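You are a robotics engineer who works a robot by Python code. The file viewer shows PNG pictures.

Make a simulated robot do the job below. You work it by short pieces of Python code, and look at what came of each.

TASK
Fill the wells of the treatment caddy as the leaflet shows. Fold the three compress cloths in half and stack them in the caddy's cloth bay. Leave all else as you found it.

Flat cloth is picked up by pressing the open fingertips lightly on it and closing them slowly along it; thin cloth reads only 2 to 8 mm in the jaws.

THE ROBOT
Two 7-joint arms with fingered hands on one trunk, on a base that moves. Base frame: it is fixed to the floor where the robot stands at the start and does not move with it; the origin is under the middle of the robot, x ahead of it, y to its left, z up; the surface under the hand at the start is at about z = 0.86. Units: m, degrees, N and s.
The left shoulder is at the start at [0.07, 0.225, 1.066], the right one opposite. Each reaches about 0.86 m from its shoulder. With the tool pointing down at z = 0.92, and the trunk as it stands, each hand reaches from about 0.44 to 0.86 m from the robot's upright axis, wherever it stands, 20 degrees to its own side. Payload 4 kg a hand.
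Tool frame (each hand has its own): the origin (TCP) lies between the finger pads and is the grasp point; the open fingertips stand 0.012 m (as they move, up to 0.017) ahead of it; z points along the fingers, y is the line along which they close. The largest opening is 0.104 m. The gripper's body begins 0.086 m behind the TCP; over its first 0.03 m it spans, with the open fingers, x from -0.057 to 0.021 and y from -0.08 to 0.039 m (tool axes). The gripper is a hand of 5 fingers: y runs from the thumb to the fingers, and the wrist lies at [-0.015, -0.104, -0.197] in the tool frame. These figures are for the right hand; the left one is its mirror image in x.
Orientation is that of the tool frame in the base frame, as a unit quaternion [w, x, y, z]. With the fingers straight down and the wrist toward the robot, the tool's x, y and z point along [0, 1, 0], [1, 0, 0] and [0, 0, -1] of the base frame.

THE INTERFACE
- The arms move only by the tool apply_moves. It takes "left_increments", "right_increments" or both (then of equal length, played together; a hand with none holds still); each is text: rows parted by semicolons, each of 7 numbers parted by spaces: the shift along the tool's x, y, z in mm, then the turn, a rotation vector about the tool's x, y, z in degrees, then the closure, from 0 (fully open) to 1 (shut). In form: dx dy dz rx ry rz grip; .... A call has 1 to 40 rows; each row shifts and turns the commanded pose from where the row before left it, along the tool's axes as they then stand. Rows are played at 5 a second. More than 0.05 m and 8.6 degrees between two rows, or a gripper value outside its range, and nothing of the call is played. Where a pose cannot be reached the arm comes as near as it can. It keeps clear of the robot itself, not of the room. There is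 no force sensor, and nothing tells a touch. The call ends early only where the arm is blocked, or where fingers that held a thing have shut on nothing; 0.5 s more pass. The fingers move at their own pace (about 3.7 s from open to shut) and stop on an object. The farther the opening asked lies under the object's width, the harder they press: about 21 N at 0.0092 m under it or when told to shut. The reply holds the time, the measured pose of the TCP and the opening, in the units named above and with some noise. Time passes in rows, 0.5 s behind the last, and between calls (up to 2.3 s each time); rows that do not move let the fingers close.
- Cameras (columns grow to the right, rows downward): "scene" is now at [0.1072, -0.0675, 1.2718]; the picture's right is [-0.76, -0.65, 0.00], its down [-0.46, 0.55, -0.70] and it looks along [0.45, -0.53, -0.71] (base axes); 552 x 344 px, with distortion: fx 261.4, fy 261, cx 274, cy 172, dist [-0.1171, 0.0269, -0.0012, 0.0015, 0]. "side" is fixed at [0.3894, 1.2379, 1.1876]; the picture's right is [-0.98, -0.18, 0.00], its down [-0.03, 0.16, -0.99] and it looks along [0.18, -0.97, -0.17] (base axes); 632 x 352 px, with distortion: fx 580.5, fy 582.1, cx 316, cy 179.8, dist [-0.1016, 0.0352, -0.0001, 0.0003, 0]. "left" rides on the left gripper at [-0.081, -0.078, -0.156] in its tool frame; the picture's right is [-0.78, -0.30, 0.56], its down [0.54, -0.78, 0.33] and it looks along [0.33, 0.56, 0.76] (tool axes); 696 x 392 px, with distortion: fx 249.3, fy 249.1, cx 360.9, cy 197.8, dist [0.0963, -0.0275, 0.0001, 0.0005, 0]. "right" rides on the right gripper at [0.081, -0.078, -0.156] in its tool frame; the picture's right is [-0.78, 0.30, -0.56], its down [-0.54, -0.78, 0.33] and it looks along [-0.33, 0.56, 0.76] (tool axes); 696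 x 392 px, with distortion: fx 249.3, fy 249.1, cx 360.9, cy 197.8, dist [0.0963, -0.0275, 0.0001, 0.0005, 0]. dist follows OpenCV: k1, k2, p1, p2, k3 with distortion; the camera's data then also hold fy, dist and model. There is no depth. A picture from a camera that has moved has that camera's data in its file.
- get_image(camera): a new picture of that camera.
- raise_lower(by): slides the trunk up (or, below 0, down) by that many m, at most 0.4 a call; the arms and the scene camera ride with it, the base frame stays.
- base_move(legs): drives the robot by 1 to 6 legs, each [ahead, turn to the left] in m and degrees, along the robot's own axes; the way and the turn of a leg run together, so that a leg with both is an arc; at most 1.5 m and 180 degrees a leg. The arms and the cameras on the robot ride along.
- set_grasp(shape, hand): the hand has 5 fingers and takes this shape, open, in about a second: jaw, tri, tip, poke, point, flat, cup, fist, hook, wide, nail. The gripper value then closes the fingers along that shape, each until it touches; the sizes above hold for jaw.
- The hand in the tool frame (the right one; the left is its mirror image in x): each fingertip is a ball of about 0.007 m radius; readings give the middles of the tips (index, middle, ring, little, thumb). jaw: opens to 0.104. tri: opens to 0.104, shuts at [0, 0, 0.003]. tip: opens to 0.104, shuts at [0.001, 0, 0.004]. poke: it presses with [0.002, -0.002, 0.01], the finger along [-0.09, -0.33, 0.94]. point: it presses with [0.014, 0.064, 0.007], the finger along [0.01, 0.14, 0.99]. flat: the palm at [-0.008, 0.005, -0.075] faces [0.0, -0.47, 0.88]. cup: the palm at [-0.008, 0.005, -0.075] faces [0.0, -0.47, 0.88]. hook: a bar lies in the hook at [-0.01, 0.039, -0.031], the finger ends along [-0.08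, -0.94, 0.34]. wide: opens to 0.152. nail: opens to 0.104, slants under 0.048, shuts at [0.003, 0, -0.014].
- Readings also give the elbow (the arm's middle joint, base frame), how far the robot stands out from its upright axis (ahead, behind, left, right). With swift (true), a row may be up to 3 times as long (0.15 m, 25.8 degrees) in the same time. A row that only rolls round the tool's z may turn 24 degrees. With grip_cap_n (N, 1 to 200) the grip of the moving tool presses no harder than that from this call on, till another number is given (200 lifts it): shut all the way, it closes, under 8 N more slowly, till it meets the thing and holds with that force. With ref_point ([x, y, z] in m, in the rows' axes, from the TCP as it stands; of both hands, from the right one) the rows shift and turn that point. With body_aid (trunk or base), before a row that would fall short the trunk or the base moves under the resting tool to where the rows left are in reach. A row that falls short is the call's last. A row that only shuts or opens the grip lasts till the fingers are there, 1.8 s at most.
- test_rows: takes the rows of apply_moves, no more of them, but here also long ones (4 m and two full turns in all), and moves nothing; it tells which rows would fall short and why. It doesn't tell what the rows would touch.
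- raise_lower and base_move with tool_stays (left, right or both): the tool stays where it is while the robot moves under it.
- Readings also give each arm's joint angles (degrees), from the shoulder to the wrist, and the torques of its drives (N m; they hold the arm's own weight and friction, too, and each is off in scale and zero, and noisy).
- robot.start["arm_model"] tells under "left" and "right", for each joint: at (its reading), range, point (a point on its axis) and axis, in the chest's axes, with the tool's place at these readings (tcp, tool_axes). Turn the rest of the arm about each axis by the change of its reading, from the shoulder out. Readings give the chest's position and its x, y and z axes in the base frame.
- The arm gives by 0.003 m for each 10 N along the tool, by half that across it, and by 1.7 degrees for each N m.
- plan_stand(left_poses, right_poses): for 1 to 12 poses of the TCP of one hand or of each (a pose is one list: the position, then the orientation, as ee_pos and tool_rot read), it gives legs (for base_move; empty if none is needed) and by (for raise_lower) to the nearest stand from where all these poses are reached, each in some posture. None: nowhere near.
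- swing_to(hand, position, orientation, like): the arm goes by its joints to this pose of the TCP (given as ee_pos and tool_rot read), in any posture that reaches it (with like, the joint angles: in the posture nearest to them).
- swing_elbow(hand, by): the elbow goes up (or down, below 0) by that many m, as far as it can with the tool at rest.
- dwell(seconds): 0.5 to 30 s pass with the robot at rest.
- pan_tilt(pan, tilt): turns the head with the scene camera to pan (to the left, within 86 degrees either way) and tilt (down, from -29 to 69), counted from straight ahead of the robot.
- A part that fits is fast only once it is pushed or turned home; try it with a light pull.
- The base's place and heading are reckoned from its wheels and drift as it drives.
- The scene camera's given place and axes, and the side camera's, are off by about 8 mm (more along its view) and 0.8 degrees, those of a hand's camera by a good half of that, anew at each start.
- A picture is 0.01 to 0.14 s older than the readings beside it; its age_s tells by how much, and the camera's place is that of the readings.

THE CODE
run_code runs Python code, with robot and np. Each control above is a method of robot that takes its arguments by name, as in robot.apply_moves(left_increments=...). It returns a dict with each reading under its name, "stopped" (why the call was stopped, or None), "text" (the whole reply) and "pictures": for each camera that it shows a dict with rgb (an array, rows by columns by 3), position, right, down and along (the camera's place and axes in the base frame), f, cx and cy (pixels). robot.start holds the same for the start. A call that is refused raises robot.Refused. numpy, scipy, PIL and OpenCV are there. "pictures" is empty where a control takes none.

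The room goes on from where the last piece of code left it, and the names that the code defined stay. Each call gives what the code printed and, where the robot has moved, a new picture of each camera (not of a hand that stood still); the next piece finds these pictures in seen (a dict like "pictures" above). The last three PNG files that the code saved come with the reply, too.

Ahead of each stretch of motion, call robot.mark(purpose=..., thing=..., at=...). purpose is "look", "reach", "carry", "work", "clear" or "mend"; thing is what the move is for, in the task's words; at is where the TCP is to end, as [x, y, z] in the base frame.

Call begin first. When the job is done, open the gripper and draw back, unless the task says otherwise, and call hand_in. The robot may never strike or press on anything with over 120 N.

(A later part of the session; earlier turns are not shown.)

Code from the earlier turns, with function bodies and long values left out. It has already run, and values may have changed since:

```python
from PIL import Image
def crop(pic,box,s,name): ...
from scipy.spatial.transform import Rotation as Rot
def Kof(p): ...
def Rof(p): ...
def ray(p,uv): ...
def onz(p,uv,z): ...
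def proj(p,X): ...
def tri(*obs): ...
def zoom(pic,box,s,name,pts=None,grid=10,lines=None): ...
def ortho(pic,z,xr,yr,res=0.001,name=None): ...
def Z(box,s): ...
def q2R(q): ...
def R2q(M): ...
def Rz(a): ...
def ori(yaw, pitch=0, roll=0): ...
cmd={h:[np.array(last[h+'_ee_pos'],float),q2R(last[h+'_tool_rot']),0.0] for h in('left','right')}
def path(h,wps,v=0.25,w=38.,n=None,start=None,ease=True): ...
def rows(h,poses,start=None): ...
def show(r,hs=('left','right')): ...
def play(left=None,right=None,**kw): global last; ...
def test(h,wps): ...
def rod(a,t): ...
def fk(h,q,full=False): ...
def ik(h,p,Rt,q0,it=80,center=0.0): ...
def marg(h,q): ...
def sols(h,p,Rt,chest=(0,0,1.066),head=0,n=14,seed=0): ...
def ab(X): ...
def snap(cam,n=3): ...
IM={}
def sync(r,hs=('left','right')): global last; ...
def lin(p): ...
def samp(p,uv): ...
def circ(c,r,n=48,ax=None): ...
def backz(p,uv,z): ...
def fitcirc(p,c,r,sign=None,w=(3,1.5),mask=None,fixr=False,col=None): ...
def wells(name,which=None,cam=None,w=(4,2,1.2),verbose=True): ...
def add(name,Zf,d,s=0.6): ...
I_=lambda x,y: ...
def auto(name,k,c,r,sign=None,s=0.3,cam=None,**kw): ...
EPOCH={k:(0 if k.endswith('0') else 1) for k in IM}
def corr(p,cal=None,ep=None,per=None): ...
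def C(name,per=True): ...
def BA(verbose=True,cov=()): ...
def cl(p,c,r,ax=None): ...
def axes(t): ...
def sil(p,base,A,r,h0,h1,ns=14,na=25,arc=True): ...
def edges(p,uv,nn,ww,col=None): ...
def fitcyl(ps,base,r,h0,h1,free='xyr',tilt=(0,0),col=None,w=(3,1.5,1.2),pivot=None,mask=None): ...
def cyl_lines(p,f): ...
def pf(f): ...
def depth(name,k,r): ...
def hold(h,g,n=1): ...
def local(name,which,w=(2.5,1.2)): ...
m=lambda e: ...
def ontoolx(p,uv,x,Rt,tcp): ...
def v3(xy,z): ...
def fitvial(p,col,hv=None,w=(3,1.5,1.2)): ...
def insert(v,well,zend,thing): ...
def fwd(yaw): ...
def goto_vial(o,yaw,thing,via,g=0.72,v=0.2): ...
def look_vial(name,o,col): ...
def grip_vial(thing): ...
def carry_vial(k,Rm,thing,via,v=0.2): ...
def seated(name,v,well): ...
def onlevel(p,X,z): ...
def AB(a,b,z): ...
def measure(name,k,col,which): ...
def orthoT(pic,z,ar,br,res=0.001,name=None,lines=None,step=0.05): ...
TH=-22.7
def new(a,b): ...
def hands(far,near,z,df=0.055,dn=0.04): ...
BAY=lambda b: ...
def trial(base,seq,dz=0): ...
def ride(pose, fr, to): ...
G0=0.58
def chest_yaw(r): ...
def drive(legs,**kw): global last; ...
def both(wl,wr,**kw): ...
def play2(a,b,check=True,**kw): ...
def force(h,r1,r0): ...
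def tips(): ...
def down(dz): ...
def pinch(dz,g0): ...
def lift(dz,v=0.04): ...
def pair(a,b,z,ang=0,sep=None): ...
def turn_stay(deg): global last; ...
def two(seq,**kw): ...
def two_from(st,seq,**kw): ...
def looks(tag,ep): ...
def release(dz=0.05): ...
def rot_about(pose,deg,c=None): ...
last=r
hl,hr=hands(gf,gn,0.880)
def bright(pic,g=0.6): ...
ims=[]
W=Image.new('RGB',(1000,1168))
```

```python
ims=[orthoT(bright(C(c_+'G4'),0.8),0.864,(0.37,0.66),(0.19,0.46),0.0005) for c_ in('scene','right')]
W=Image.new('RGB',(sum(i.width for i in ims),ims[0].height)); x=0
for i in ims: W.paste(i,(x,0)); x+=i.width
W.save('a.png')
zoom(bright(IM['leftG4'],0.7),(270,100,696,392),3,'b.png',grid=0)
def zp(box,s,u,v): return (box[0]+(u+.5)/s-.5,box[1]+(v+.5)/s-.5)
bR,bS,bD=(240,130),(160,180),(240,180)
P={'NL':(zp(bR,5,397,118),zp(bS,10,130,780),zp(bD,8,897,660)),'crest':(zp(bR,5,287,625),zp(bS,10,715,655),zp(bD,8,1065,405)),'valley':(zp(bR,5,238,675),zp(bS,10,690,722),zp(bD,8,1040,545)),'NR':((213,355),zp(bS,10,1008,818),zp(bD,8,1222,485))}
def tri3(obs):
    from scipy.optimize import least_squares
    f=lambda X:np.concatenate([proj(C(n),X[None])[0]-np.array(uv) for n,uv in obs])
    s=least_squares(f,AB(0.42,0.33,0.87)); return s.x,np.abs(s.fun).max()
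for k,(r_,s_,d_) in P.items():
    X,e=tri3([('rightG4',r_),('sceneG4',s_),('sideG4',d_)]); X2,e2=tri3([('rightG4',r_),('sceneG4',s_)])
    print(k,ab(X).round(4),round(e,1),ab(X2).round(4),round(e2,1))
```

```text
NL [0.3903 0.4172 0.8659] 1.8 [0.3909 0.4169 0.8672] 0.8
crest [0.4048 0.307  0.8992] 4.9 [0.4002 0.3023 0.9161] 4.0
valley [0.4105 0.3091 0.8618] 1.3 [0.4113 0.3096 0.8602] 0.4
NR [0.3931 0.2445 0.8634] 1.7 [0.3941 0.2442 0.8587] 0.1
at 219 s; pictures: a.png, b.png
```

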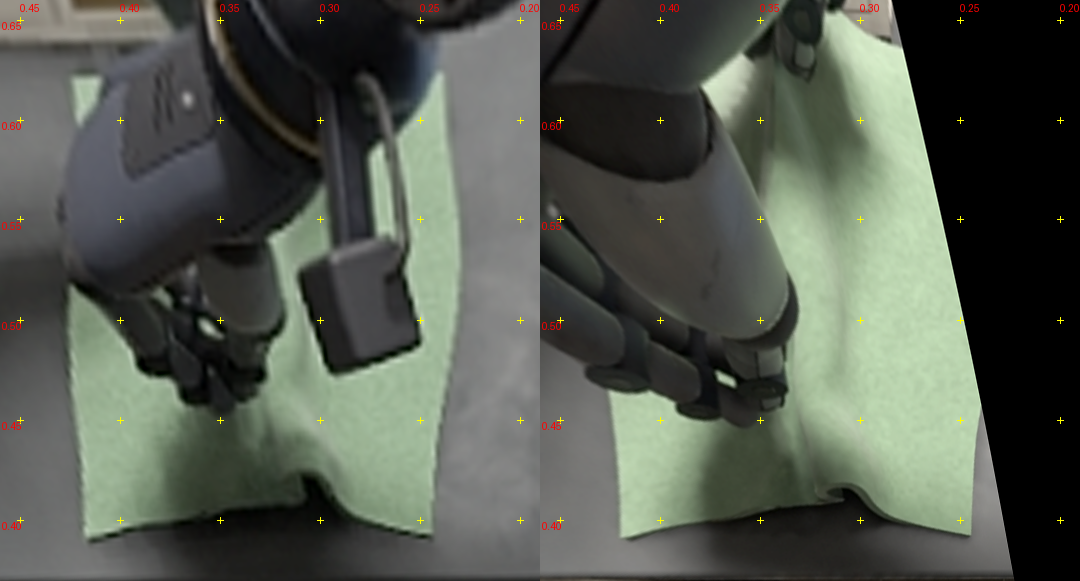

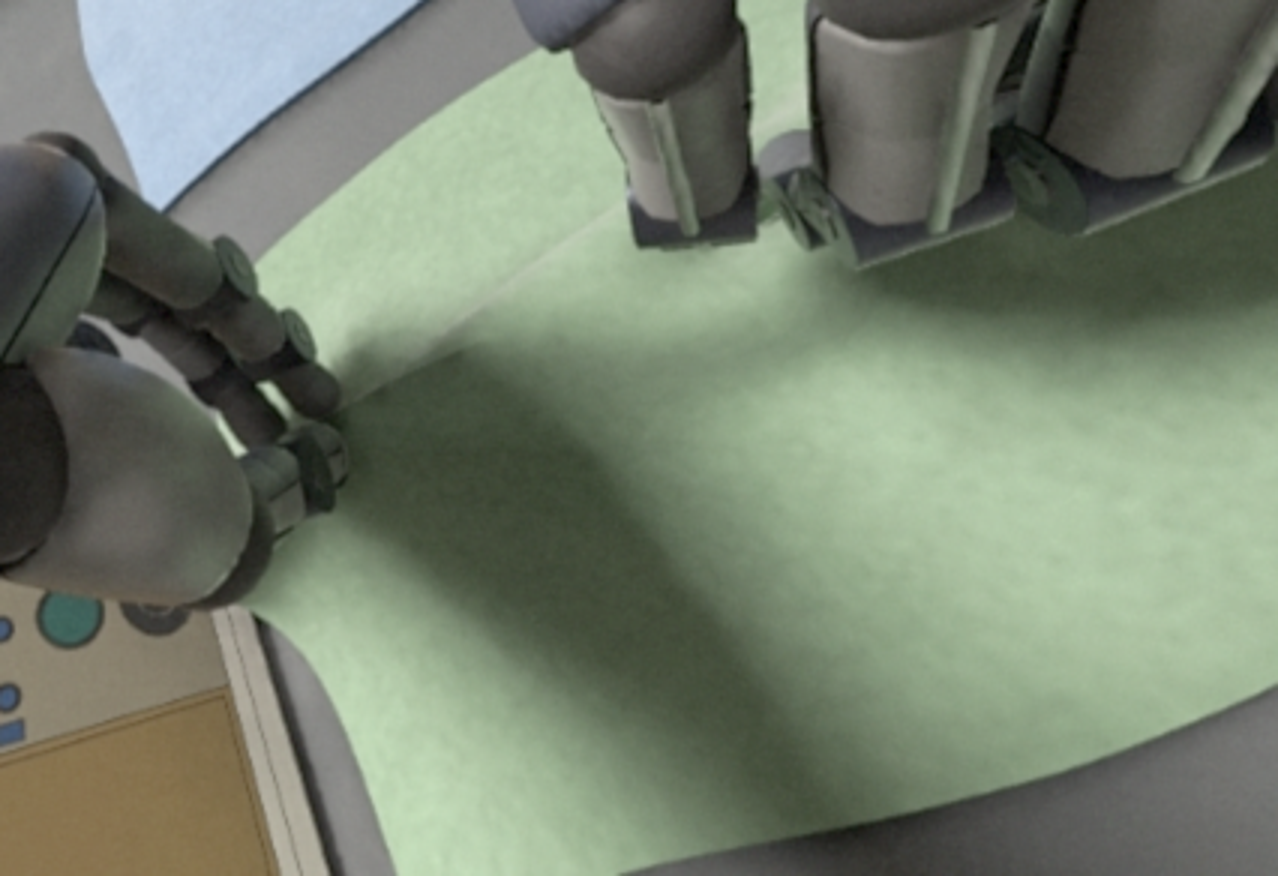

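```python
for h in('left','right'): cmd[h][0]=np.array(last[h+'_ee_pos'],float); cmd[h][2]=1.0
print(ab(cmd['left'][0]),ab(cmd['right'][0]))
Rr=hr[1]
robot.mark(purpose='mend',thing='green compress cloth: smooth out the hump at its near edge',at=list(AB(0.427,0.301,0.874)))
# open first while rising a few mm, then over the hump and down
b=path('right',[(AB(0.438,0.322,0.920),Rr,0.60),(AB(0.428,0.303,0.912),Rr,0.55),(AB(0.427,0.301,0.895),Rr,0.55)],v=0.03,n=10)
b=[(p,R_,max(0.55,1-0.075*(i+1))) for i,(p,R_,g) in enumerate(b)]
r=play(right=b)
for c_ in('right','scene','side'): IM[c_+'G5']=snap(c_,3); EPOCH[c_+'G5']=4
zoom(bright(IM['rightG5']),(240,130,440,330),5,'a.png',grid=0)
zoom(bright(IM['sceneG5']),(160,180,280,275),10,'b.png',grid=0)
zoom(bright(IM['sideG5']),(240,180,410,275),8,'c.png',grid=0)
print(last['left_finger_gap']); tips()
```

```text
[0.58   0.3255 0.9127] [0.4398 0.3308 0.9128]
t 221.6 stopped None chest z 1.1282
right [0.5106, 0.1128, 0.8951] err mm [ 0.5 -0.1  0.1] deg [0.05 0.22 0.22] gap 0.0466 q [91.8, 9.5, -98.1, 105.2, 92.2, -45.0, -3.9] elb [0.322, -0.252, 1.136]
0.0046
left [[-0.0059, 0.0103, 0.0031], [0.0113, 0.0103, 0.0043], [-0.0016, -0.0056, 0.0012]]
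right [[0.0051, 0.03, 0.0039], [-0.0108, 0.0299, 0.0044], [-0.0002, -0.0322, 0.0031]]
at 222 s; pictures: scene, right, side, a.png, b.png, c.png
```

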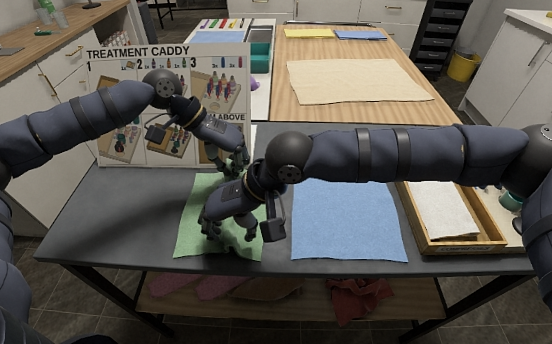

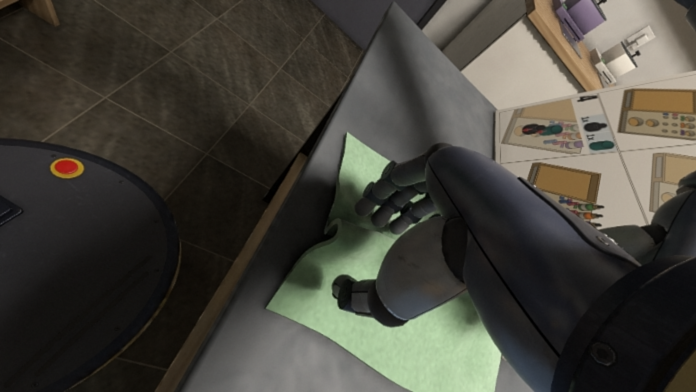

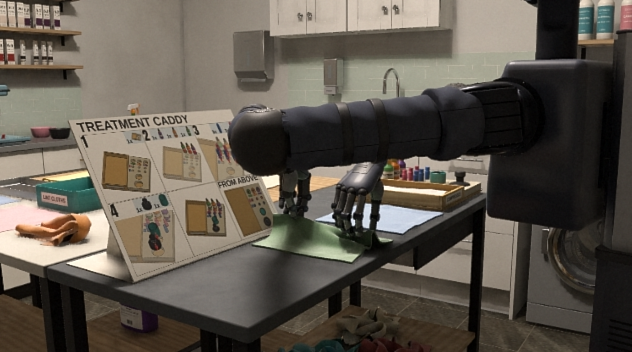

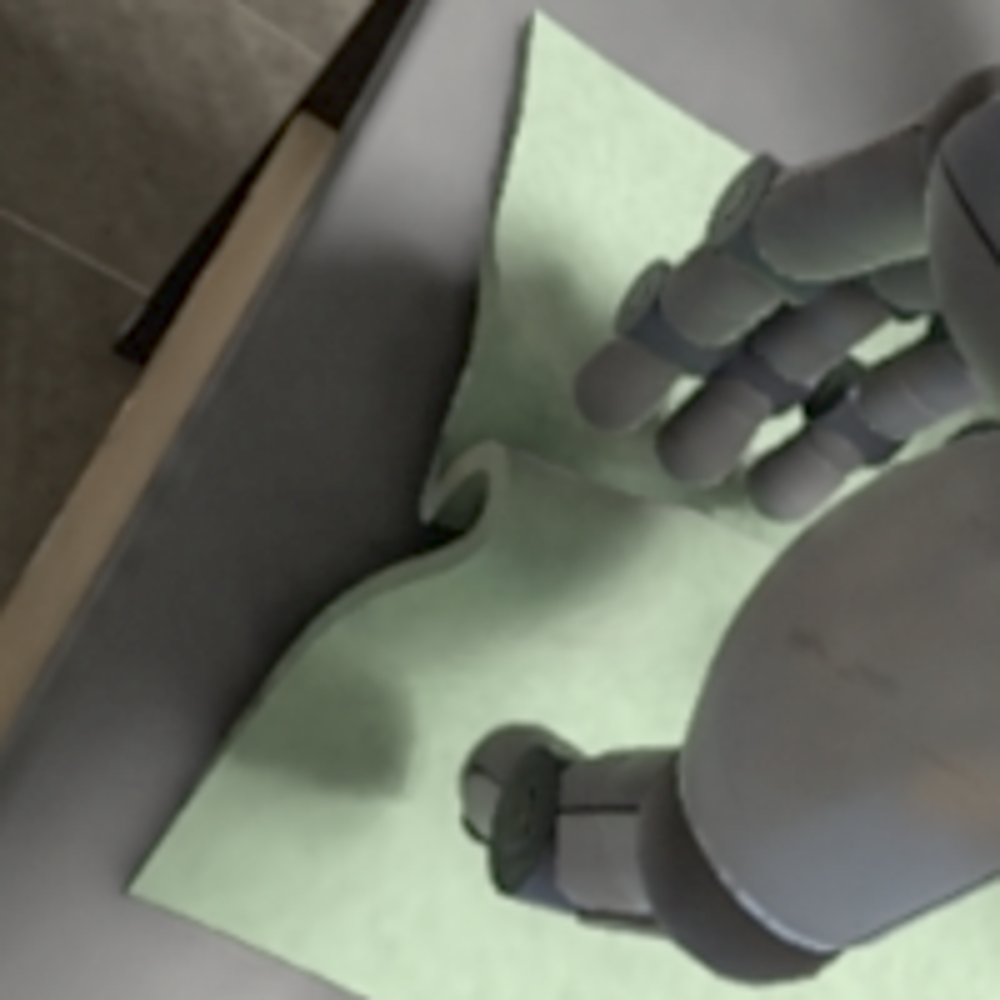

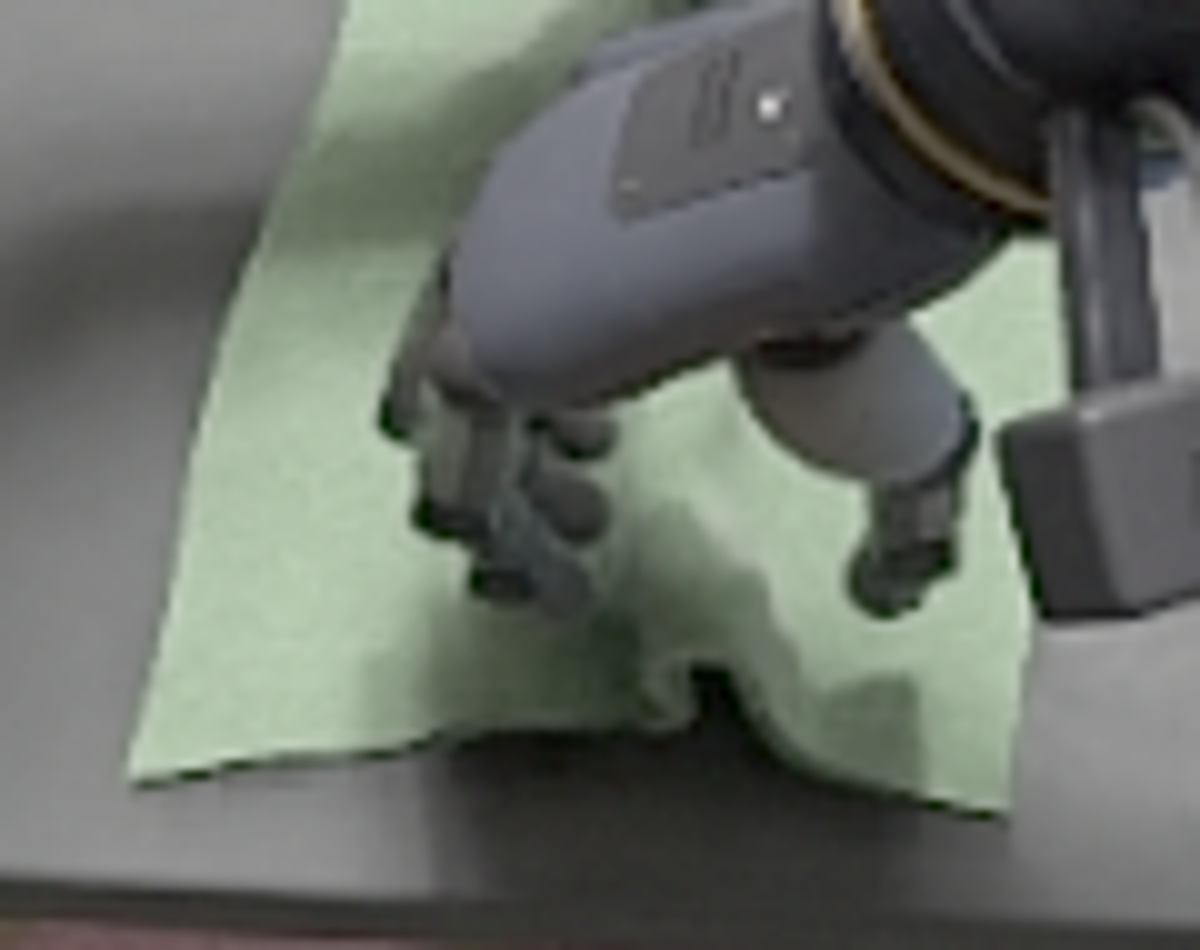

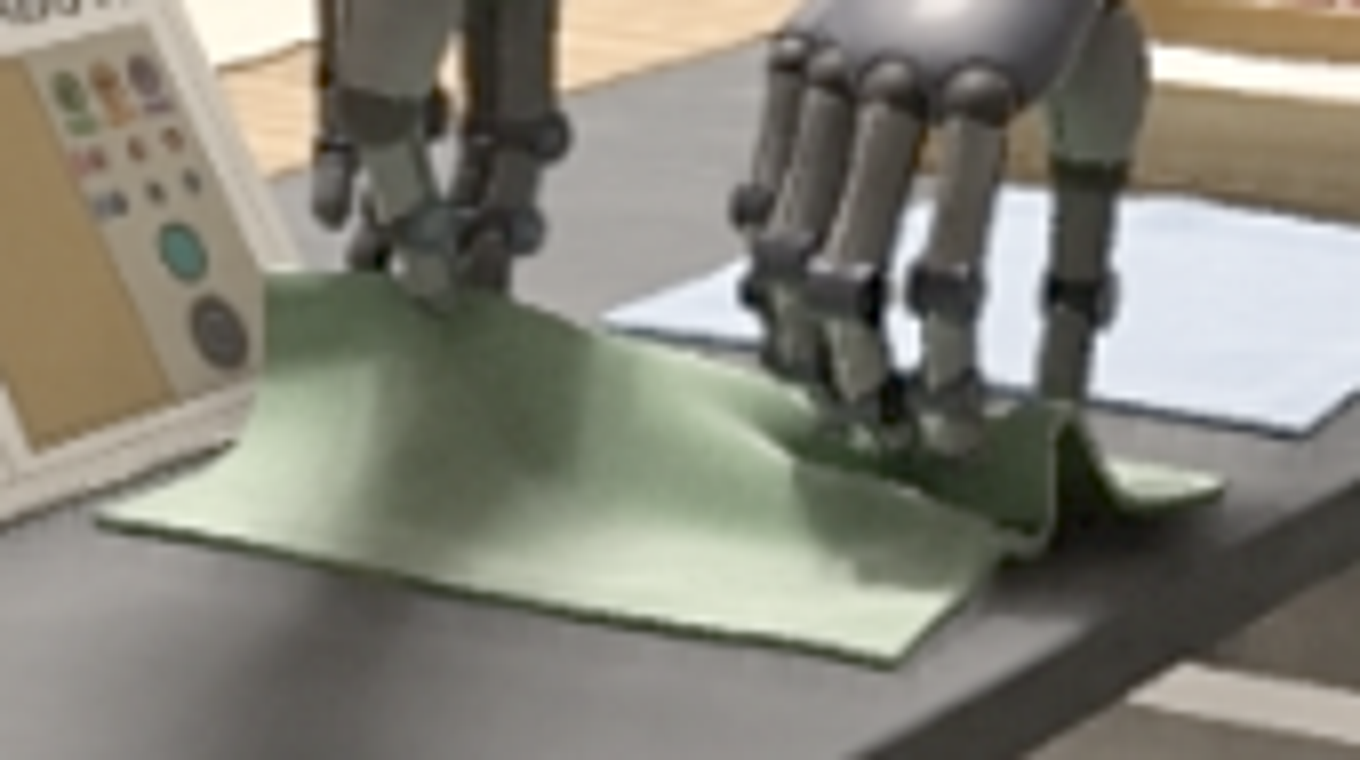

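```python
pL=cmd['left'][0].copy(); RL=cmd['left'][1]
b=[(AB(0.427,0.301,z),Rr,0.55) for z in(0.889,0.882,0.877,0.8738)]
n=11
b+=[(AB(0.427+0.003*s,0.301-0.005*s,0.8738-0.0005*s),Rr,0.55*(1-s)) for s in np.arange(1,n+1)/n]
a=[(pL-[0,0,0.015*s],RL,1.0) for s in np.arange(1,len(b)+1)/len(b)]
r=play2(a,b)
for c_ in('left','right','scene','side'): IM[c_+'G6']=snap(c_,3); EPOCH[c_+'G6']=4
zoom(bright(IM['rightG6']),(180,80,480,392),3,'a.png',grid=0)
zoom(bright(IM['sceneG6']),(150,170,290,275),8,'b.png',grid=0)
zoom(bright(IM['sideG6']),(240,180,410,275),8,'c.png',grid=0)
tips()
```

```text
t 225.1 stopped None chest z 1.1281
left [0.6606, 0.0767, 0.8977] err mm [-0.1  0.3  0. ] deg [-0.02 -0.11 -0.  ] gap 0.0046 q [79.5, 58.5, -81.9, 100.3, 110.4, -62.7, -46.8] elb [0.615, 0.459, 1.097]
right [0.5106, 0.1073, 0.8743] err mm [-0.3  0.2  1. ] deg [0.25 0.06 0.22] gap 0.1014 q [90.3, 10.0, -100.4, 104.8, 90.9, -42.9, -5.0] elb [0.32, -0.254, 1.126]
left [[-0.0059, 0.0103, 0.0031], [0.0113, 0.0103, 0.0043], [-0.0016, -0.0056, 0.0012]]
right [[0.0055, 0.0611, 0.0019], [-0.0111, 0.0635, 0.004], [-0.0005, -0.0599, 0.0009]]
at 225 s; pictures: scene, right, left, side, a.png, b.png, c.png
```

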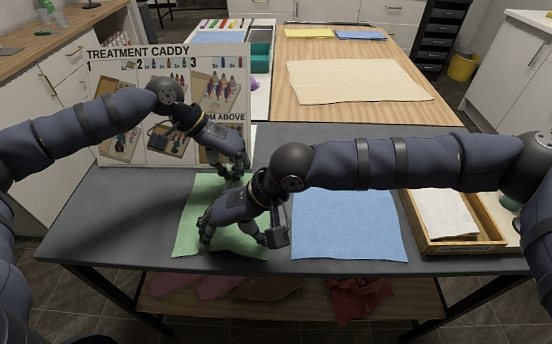

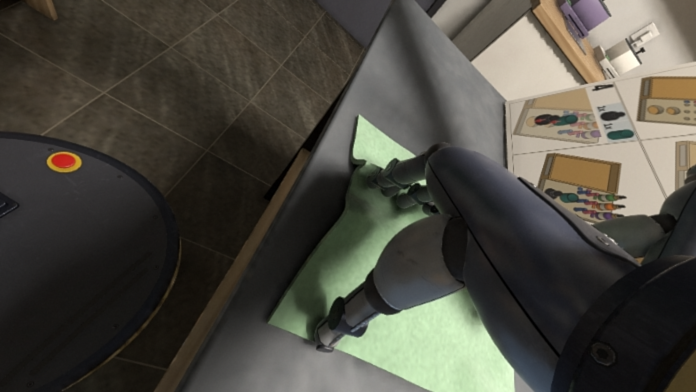

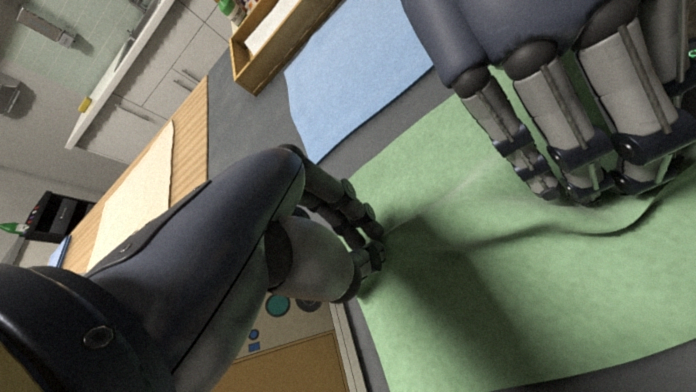

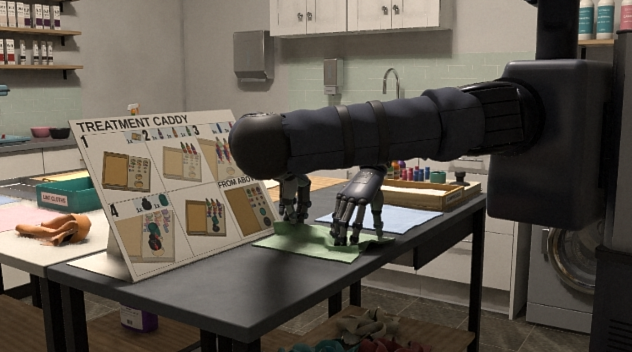

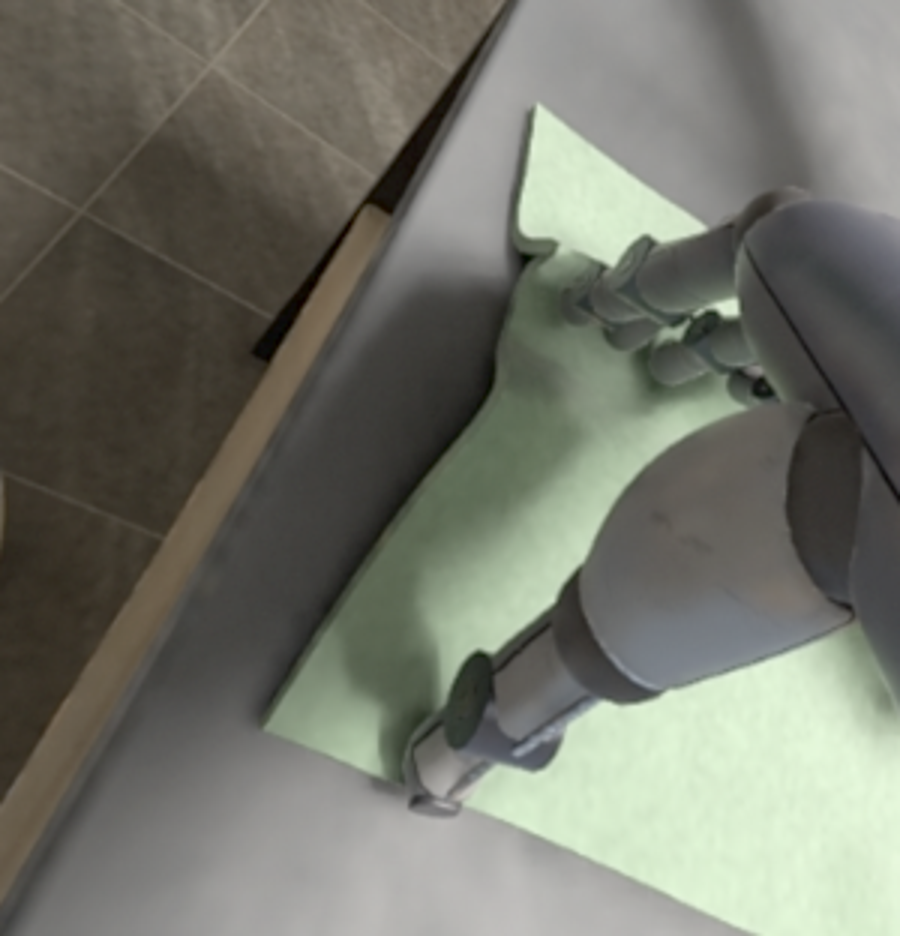

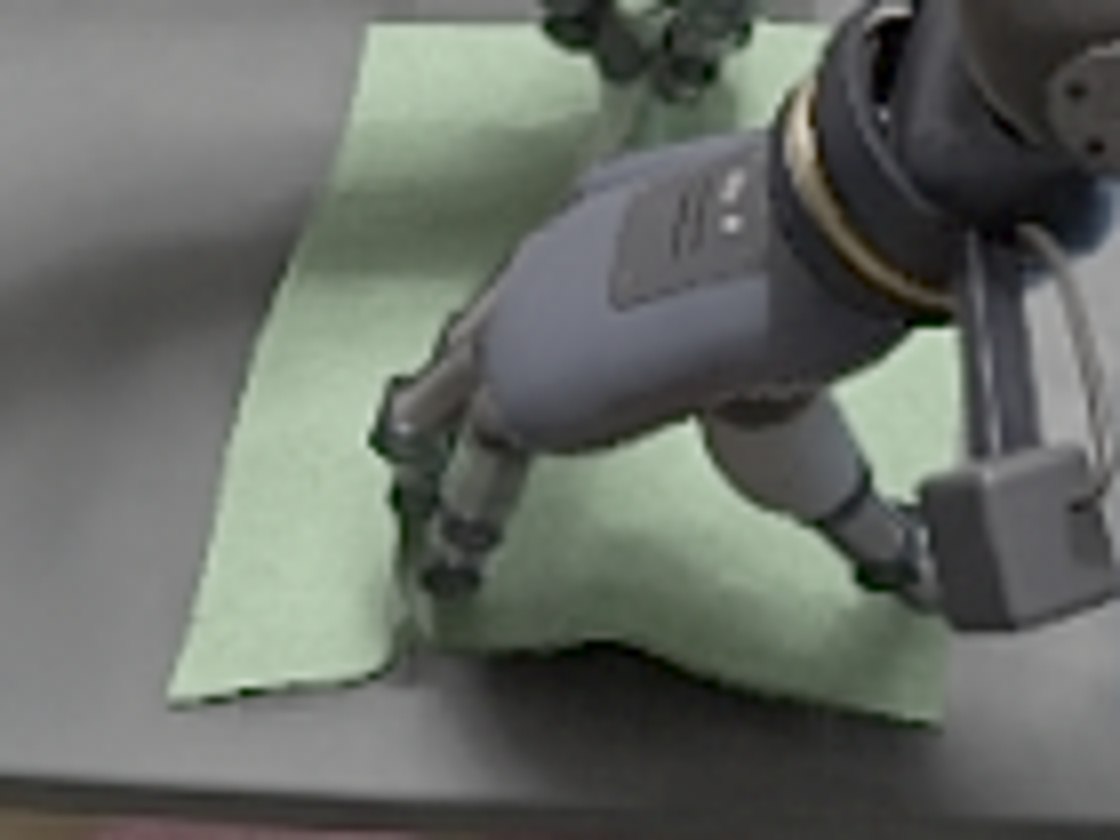

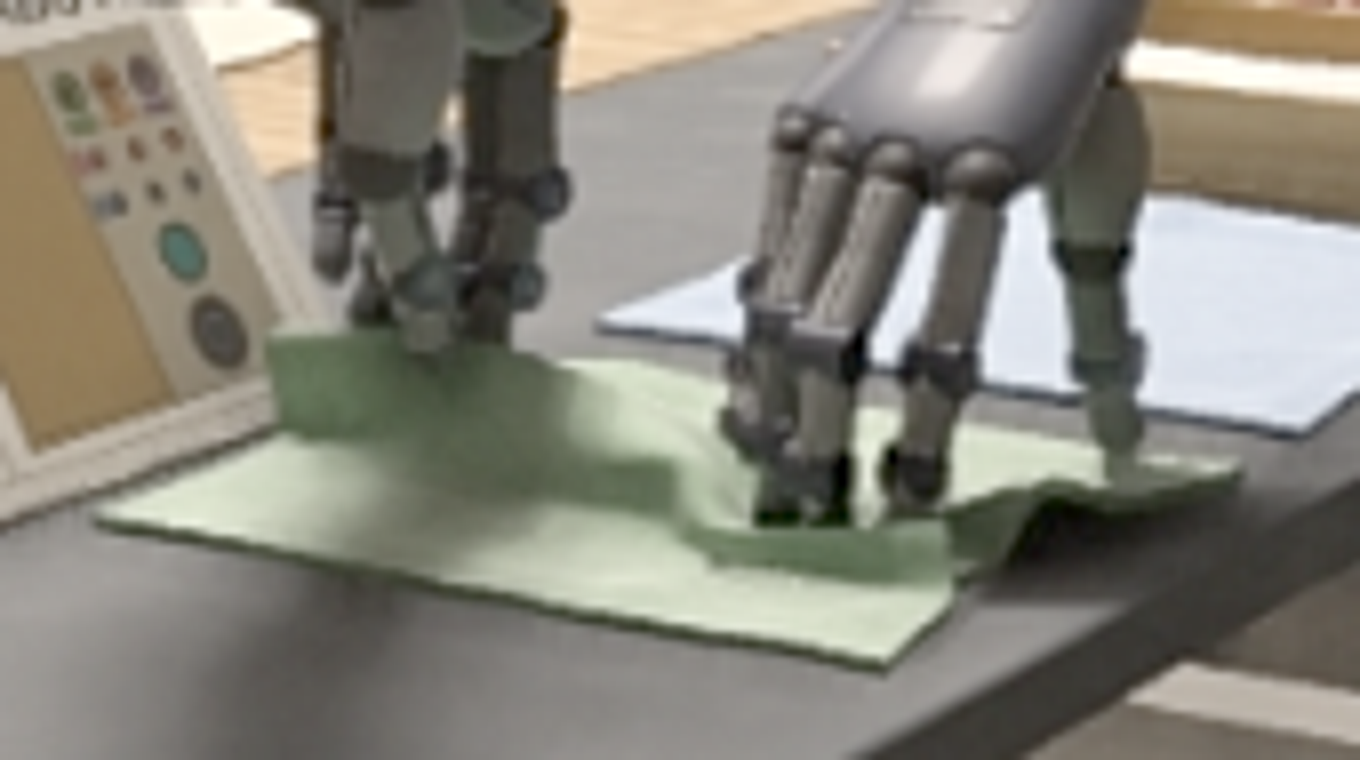

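```python
ims=[orthoT(bright(C(c_+'G6'),0.8),0.864,(0.37,0.66),(0.19,0.46),0.0005) for c_ in('scene','right','left')]
W=Image.new('RGB',(sum(i.width for i in ims),ims[0].height)); x=0
for i in ims: W.paste(i,(x,0)); x+=i.width
W.save('a.png')
zoom(bright(IM['leftG6'],0.7),(330,100,696,392),3,'b.png',grid=0)
IM['rightG6']=snap('right',6)
zoom(bright(IM['rightG6'],0.6),(290,100,440,270),7,'c.png',grid=0)
bR,bS,bD=(180,80),(150,170),(240,180)
P={'NL':(zp(bR,3,538,103),zp(bS,8,168,697),zp(bD,8,886,660)),'NR':(zp(bR,3,263,725),zp(bS,8,942,720),zp(bD,8,1240,462)),'hump':(zp(bR,3,550,245),zp(bS,8,410,625),zp(bD,8,947,520))}
for k,(r_,s_,d_) in P.items():
    X,e=tri3([('rightG6',r_),('sceneG6',s_),('sideG6',d_)]); X2,e2=tri3([('rightG6',r_),('sceneG6',s_)])
    print(k,ab(X).round(4),round(e,1),ab(X2).round(4),round(e2,1))
```

```text
NL [0.3908 0.42   0.8666] 1.5 [0.3915 0.4203 0.8669] 0.3
NR [0.3932 0.2325 0.8677] 1.4 [0.3924 0.2323 0.8714] 0.9
hump [0.407  0.3596 0.881 ] 0.5 [0.4072 0.3596 0.8811] 0.3
at 225 s; pictures: a.png, b.png, c.png
```

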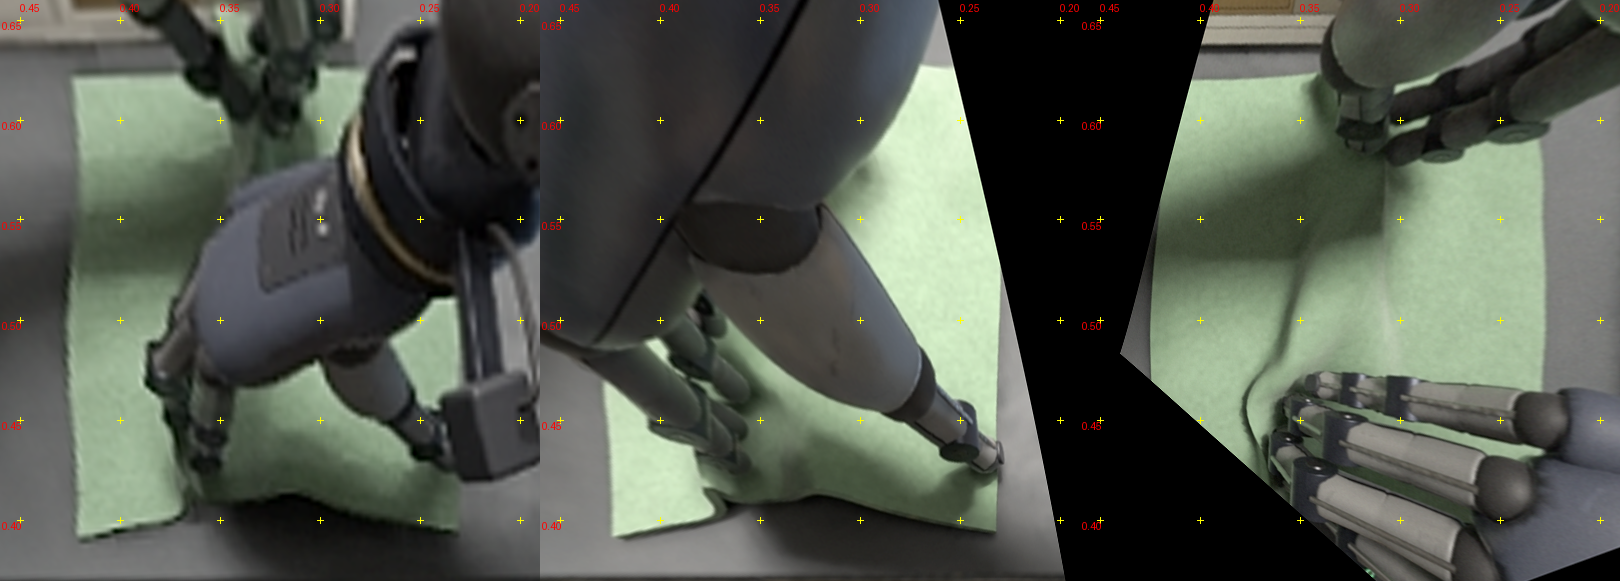

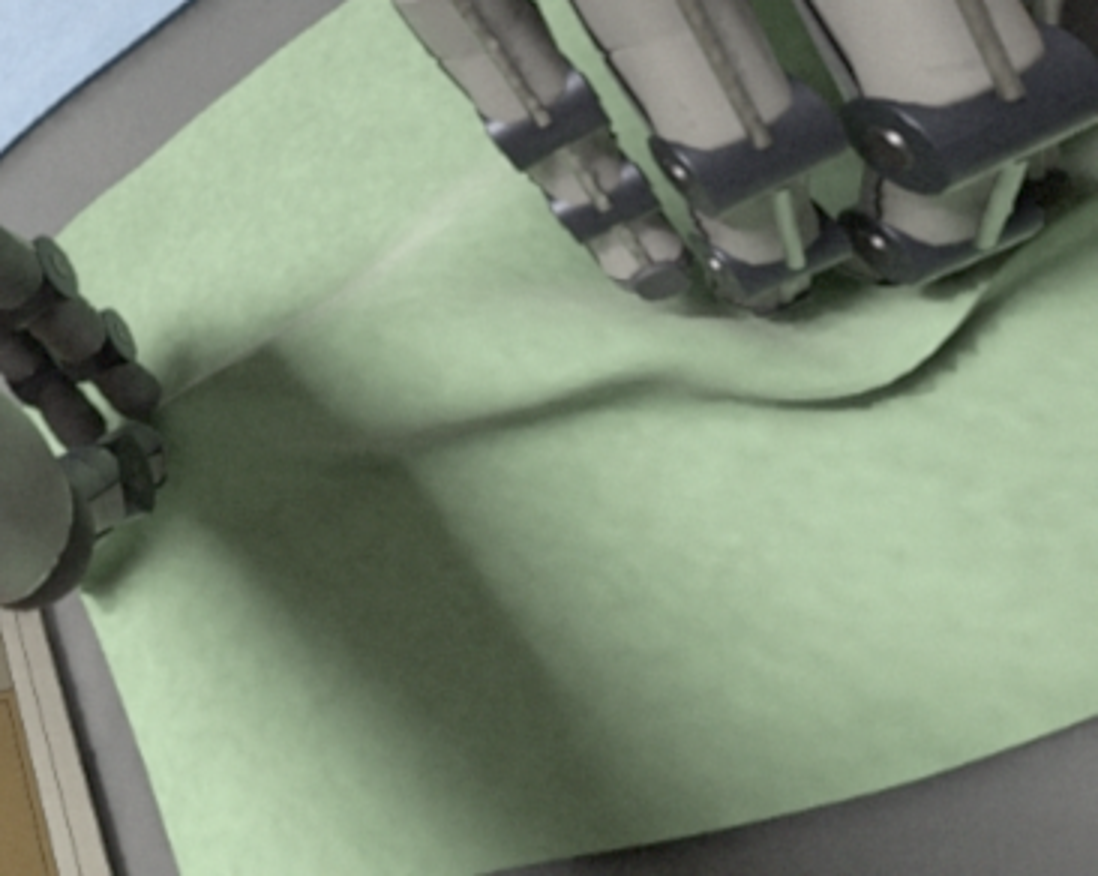

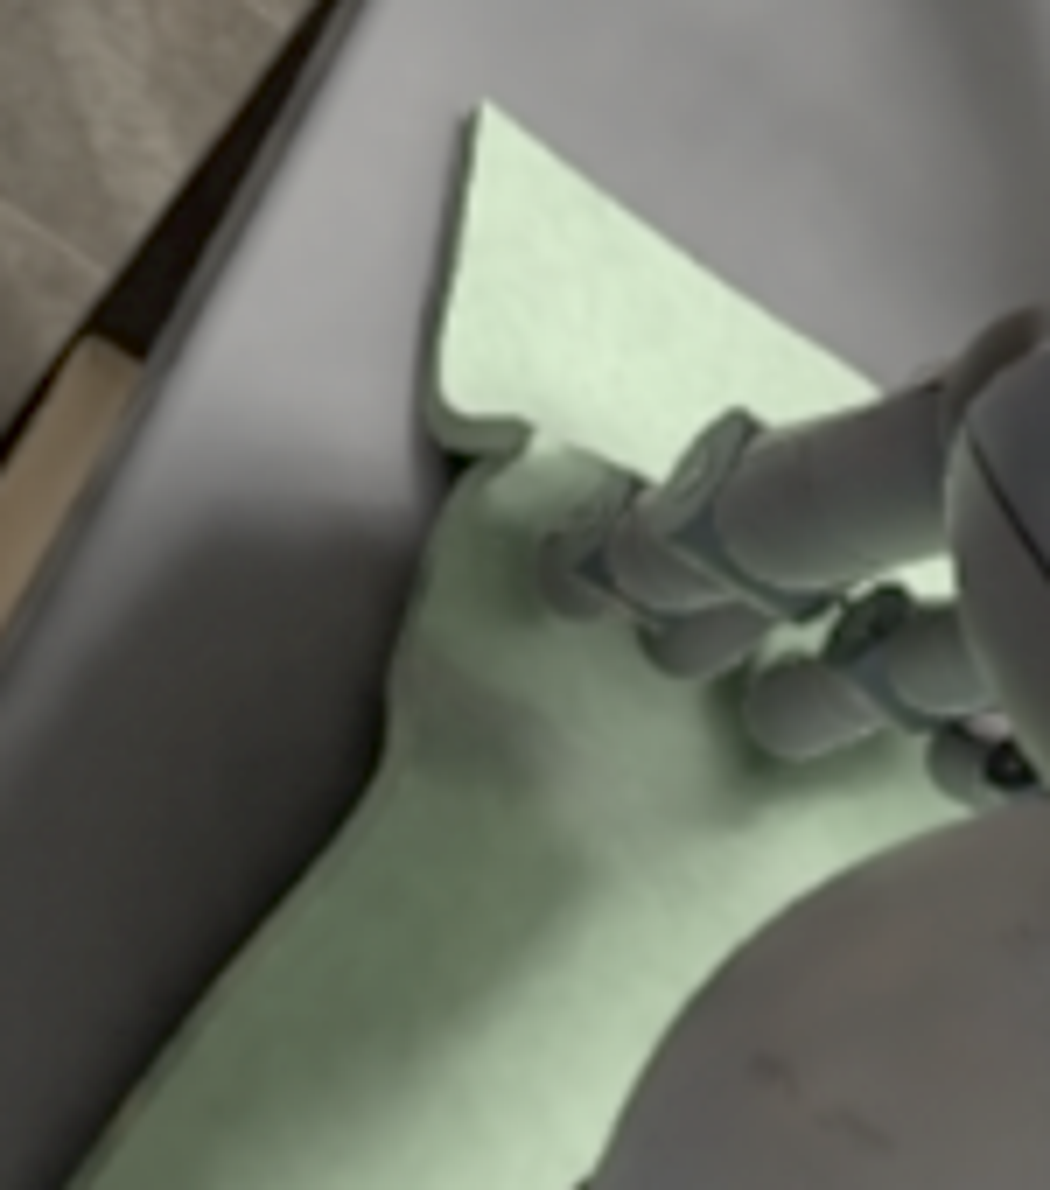

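```python
robot.mark(purpose='mend',thing='green compress cloth: draw the wrinkle at its near edge flat',at=list(AB(0.437,0.367,0.88)))
# tilt about the tool's x so that the thumb rides clear while the fingers touch
def tilt(R_,deg): return R_@Rot.from_rotvec([np.radians(deg),0,0]).as_matrix()
Rt=tilt(Rr,5)
tipM=np.array([-0.011,0.060,0.004]); thumb=np.array([0,-0.06,0.002])
print((Rt@tipM).round(4),(Rt@thumb).round(4))
def byfinger(a_,b_,zc):  # TCP that puts the middle fingertip's centre here
    return AB(a_,b_,zc)-Rt@tipM
zc=0.8738-0.0044
b=path('right',[(cmd['right'][0]+[0,0,0.016],Rr,0.0),(byfinger(0.438,0.378,zc+0.026),Rt,0.0),(byfinger(0.436,0.394,zc+0.014),Rt,0.0),(byfinger(0.436,0.395,zc),Rt,0.0)],v=0.05)
b+=path('right',[(byfinger(0.444,0.427,zc),Rt,0.0)],v=0.025,start=b[-1])
r=play(right=b)
for c_ in('left','right','scene','side'): IM[c_+'G7']=snap(c_,3); EPOCH[c_+'G7']=4
zoom(bright(IM['rightG7']),(180,80,480,392),3,'b.png',grid=0)
zoom(bright(IM['sideG7']),(240,180,410,275),8,'c.png',grid=0)
ims=[orthoT(bright(C(c_+'G7'),0.8),0.864,(0.37,0.66),(0.19,0.48),0.0005) for c_ in('scene','right','left')]
W=Image.new('RGB',(sum(i.width for i in ims),ims[0].height)); x=0
for i in ims: W.paste(i,(x,0)); x+=i.width
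W.save('a.png'); print(last['left_finger_gap'])
```

```text
[ 0.0349  0.0493 -0.0092] [-0.0252 -0.0544  0.0032]
t 228.8 stopped None chest z 1.128
right [0.5398, 0.1742, 0.88] err mm [0.3 0.9 1.4] deg [0.22 0.15 0.19] gap 0.0998 q [85.4, -4.8, -93.1, 92.2, 86.3, -55.4, -1.6] elb [0.364, -0.182, 1.101]
0.0046
at 229 s; pictures: scene, right, side, b.png, c.png, a.png
```

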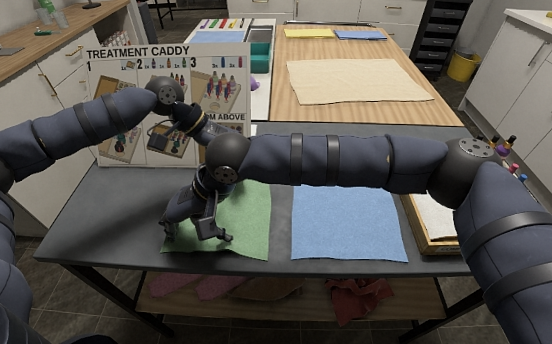

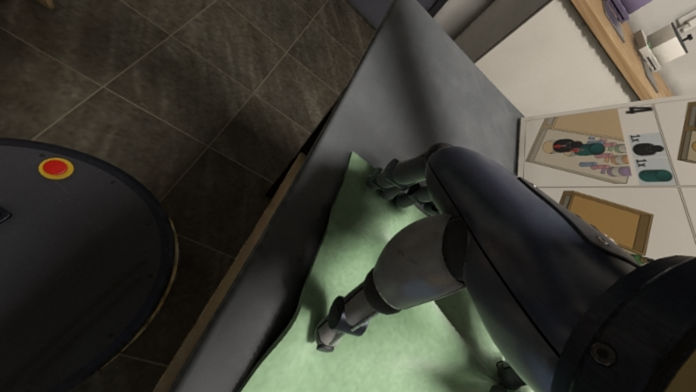

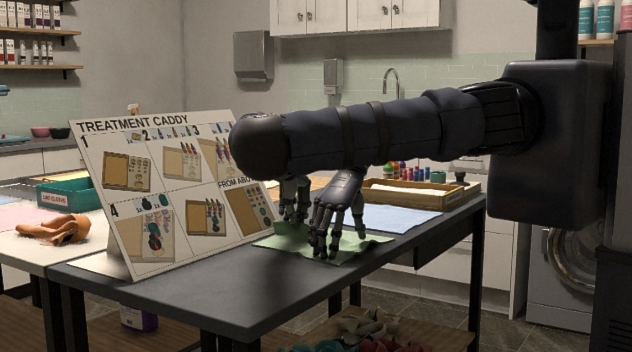

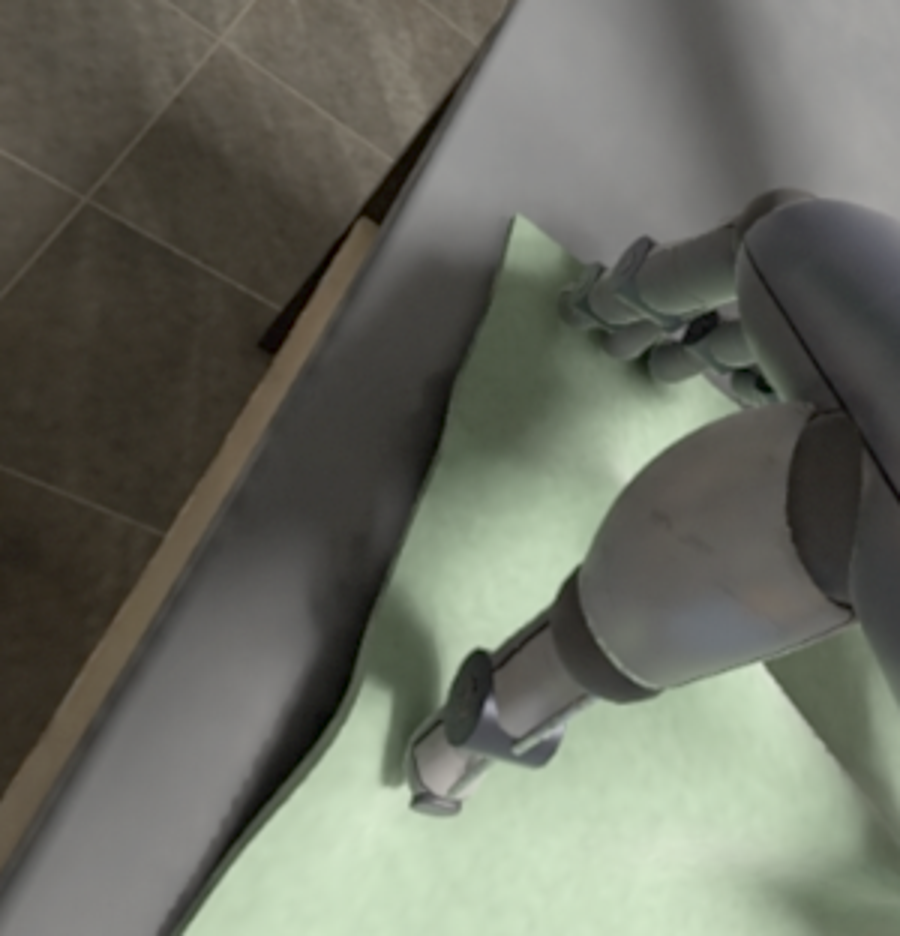

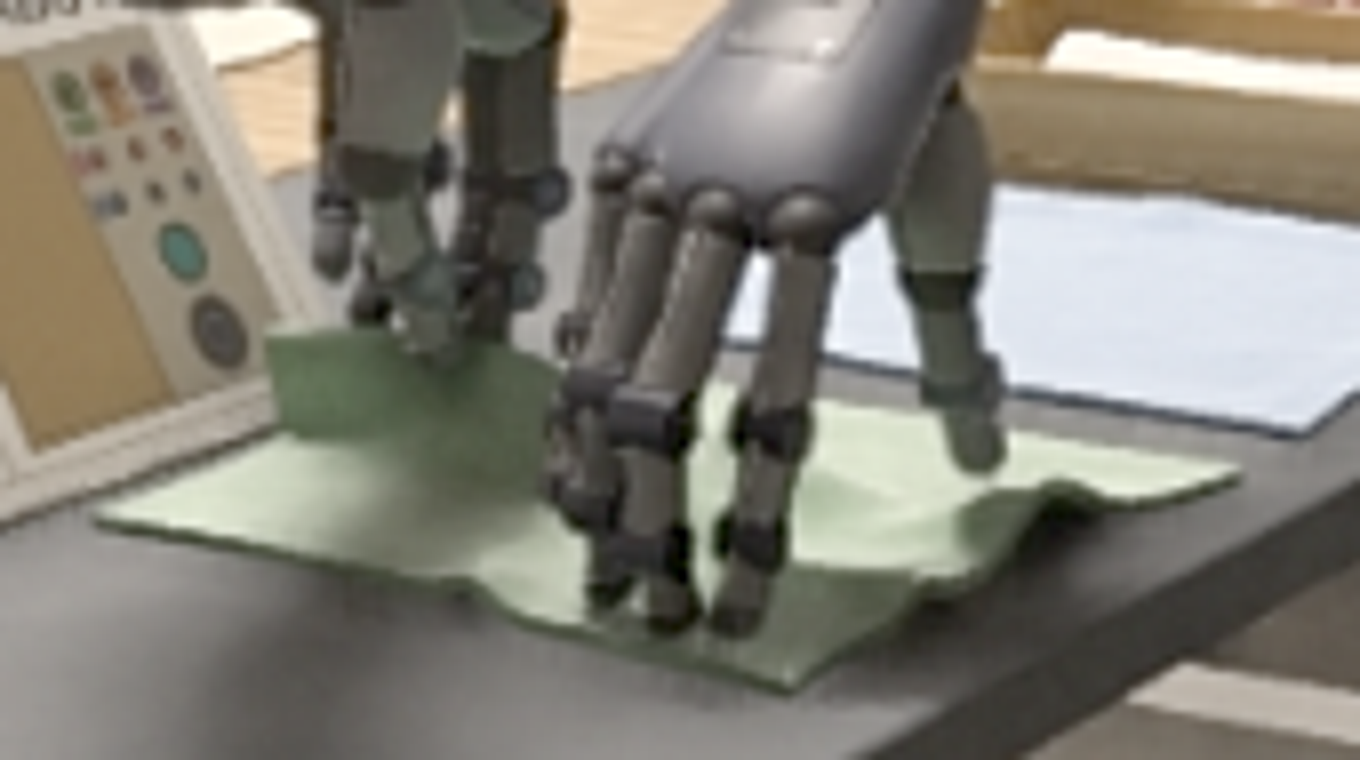

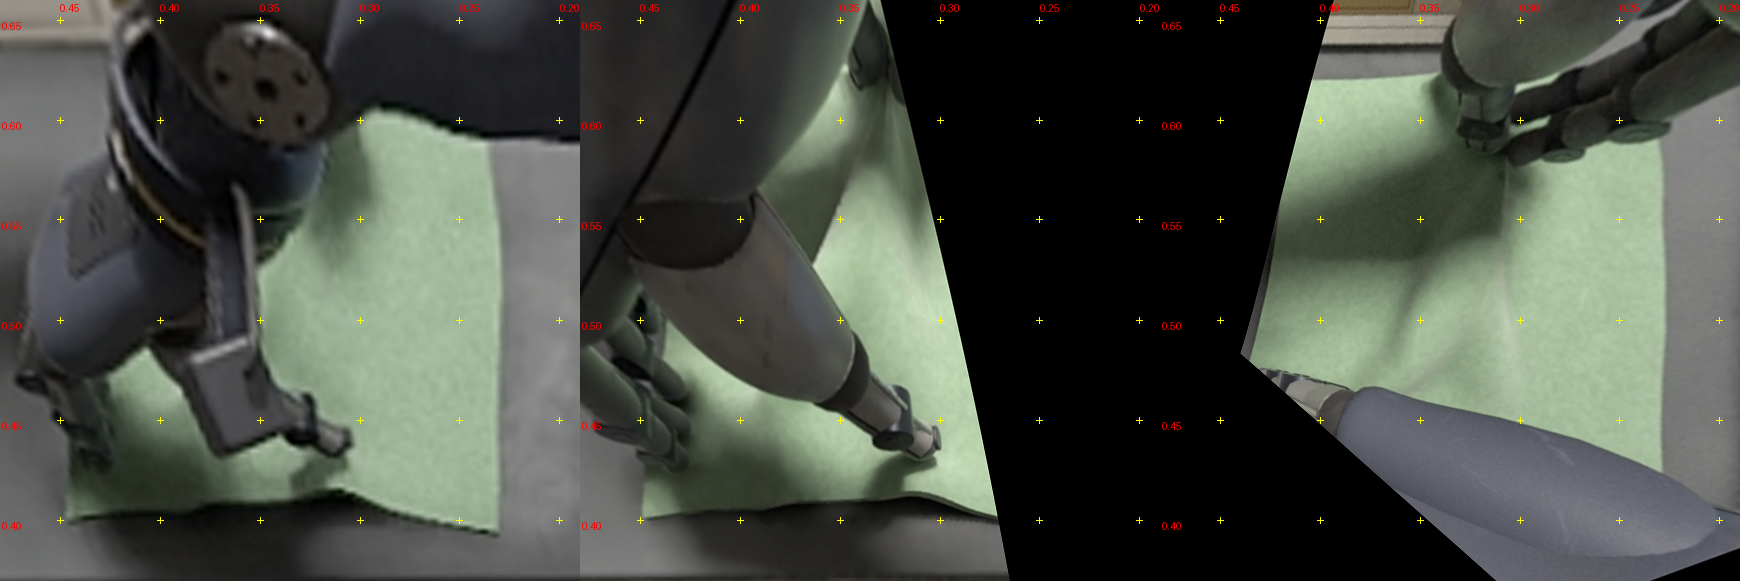

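```python
Rp=tilt(ori(TH-3.5+90),-0.8)
robot.mark(purpose='reach',thing='green compress cloth: middle of its near edge',at=list(AB(0.427,0.3345,0.874)))
p0=cmd['right'][0]
b=path('right',[(p0+[0,0,0.012],Rt,0.12),(AB(0.429,0.345,0.899),Rp,0.45),(AB(0.427,0.3345,0.889),Rp,G0),(AB(0.427,0.3345,0.879),Rp,G0)],v=0.03)
print(len(b))
r0=play(right=b)
r1=play(right=[(AB(0.427,0.3345,z),Rp,G0) for z in(0.8755,0.8736,0.8736)])
print(force('right',r1,r0).round(1)); tips()
for c_ in('left','right','scene','side'): IM[c_+'G8']=snap(c_,3); EPOCH[c_+'G8']=4
zoom(bright(IM['rightG8']),(220,110,460,370),4,'a.png',grid=0)
zoom(bright(IM['sideG8']),(240,180,410,275),8,'c.png',grid=0)
zoom(bright(IM['sceneG8']),(150,170,290,275),8,'b.png',grid=0)
```

```text
11
t 231.5 stopped None chest z 1.128
right [0.5233, 0.1445, 0.8799] err mm [0.3 0.7 0.9] deg [0.15 0.03 0.19] gap 0.0427 q [82.6, 4.7, -92.1, 101.5, 82.4, -50.9, -0.2] elb [0.336, -0.228, 1.085]
t 232.2 stopped None chest z 1.128
right [0.5236, 0.1445, 0.8752] err mm [0.6 0.7 1.6] deg [0.15 0.03 0.19] gap 0.0438 q [82.2, 4.7, -92.5, 101.3, 82.0, -50.6, -0.3] elb [0.336, -0.228, 1.082]
[ 0.4 -1.3  2.6]
left [[-0.0059, 0.0103, 0.0031], [0.0113, 0.0103, 0.0043], [-0.0016, -0.0056, 0.0012]]
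right [[0.0058, 0.0294, 0.0043], [-0.0114, 0.0293, 0.0042], [0.0004, -0.0281, 0.0027]]
at 232 s; pictures: scene, right, side, a.png, c.png, b.png
```

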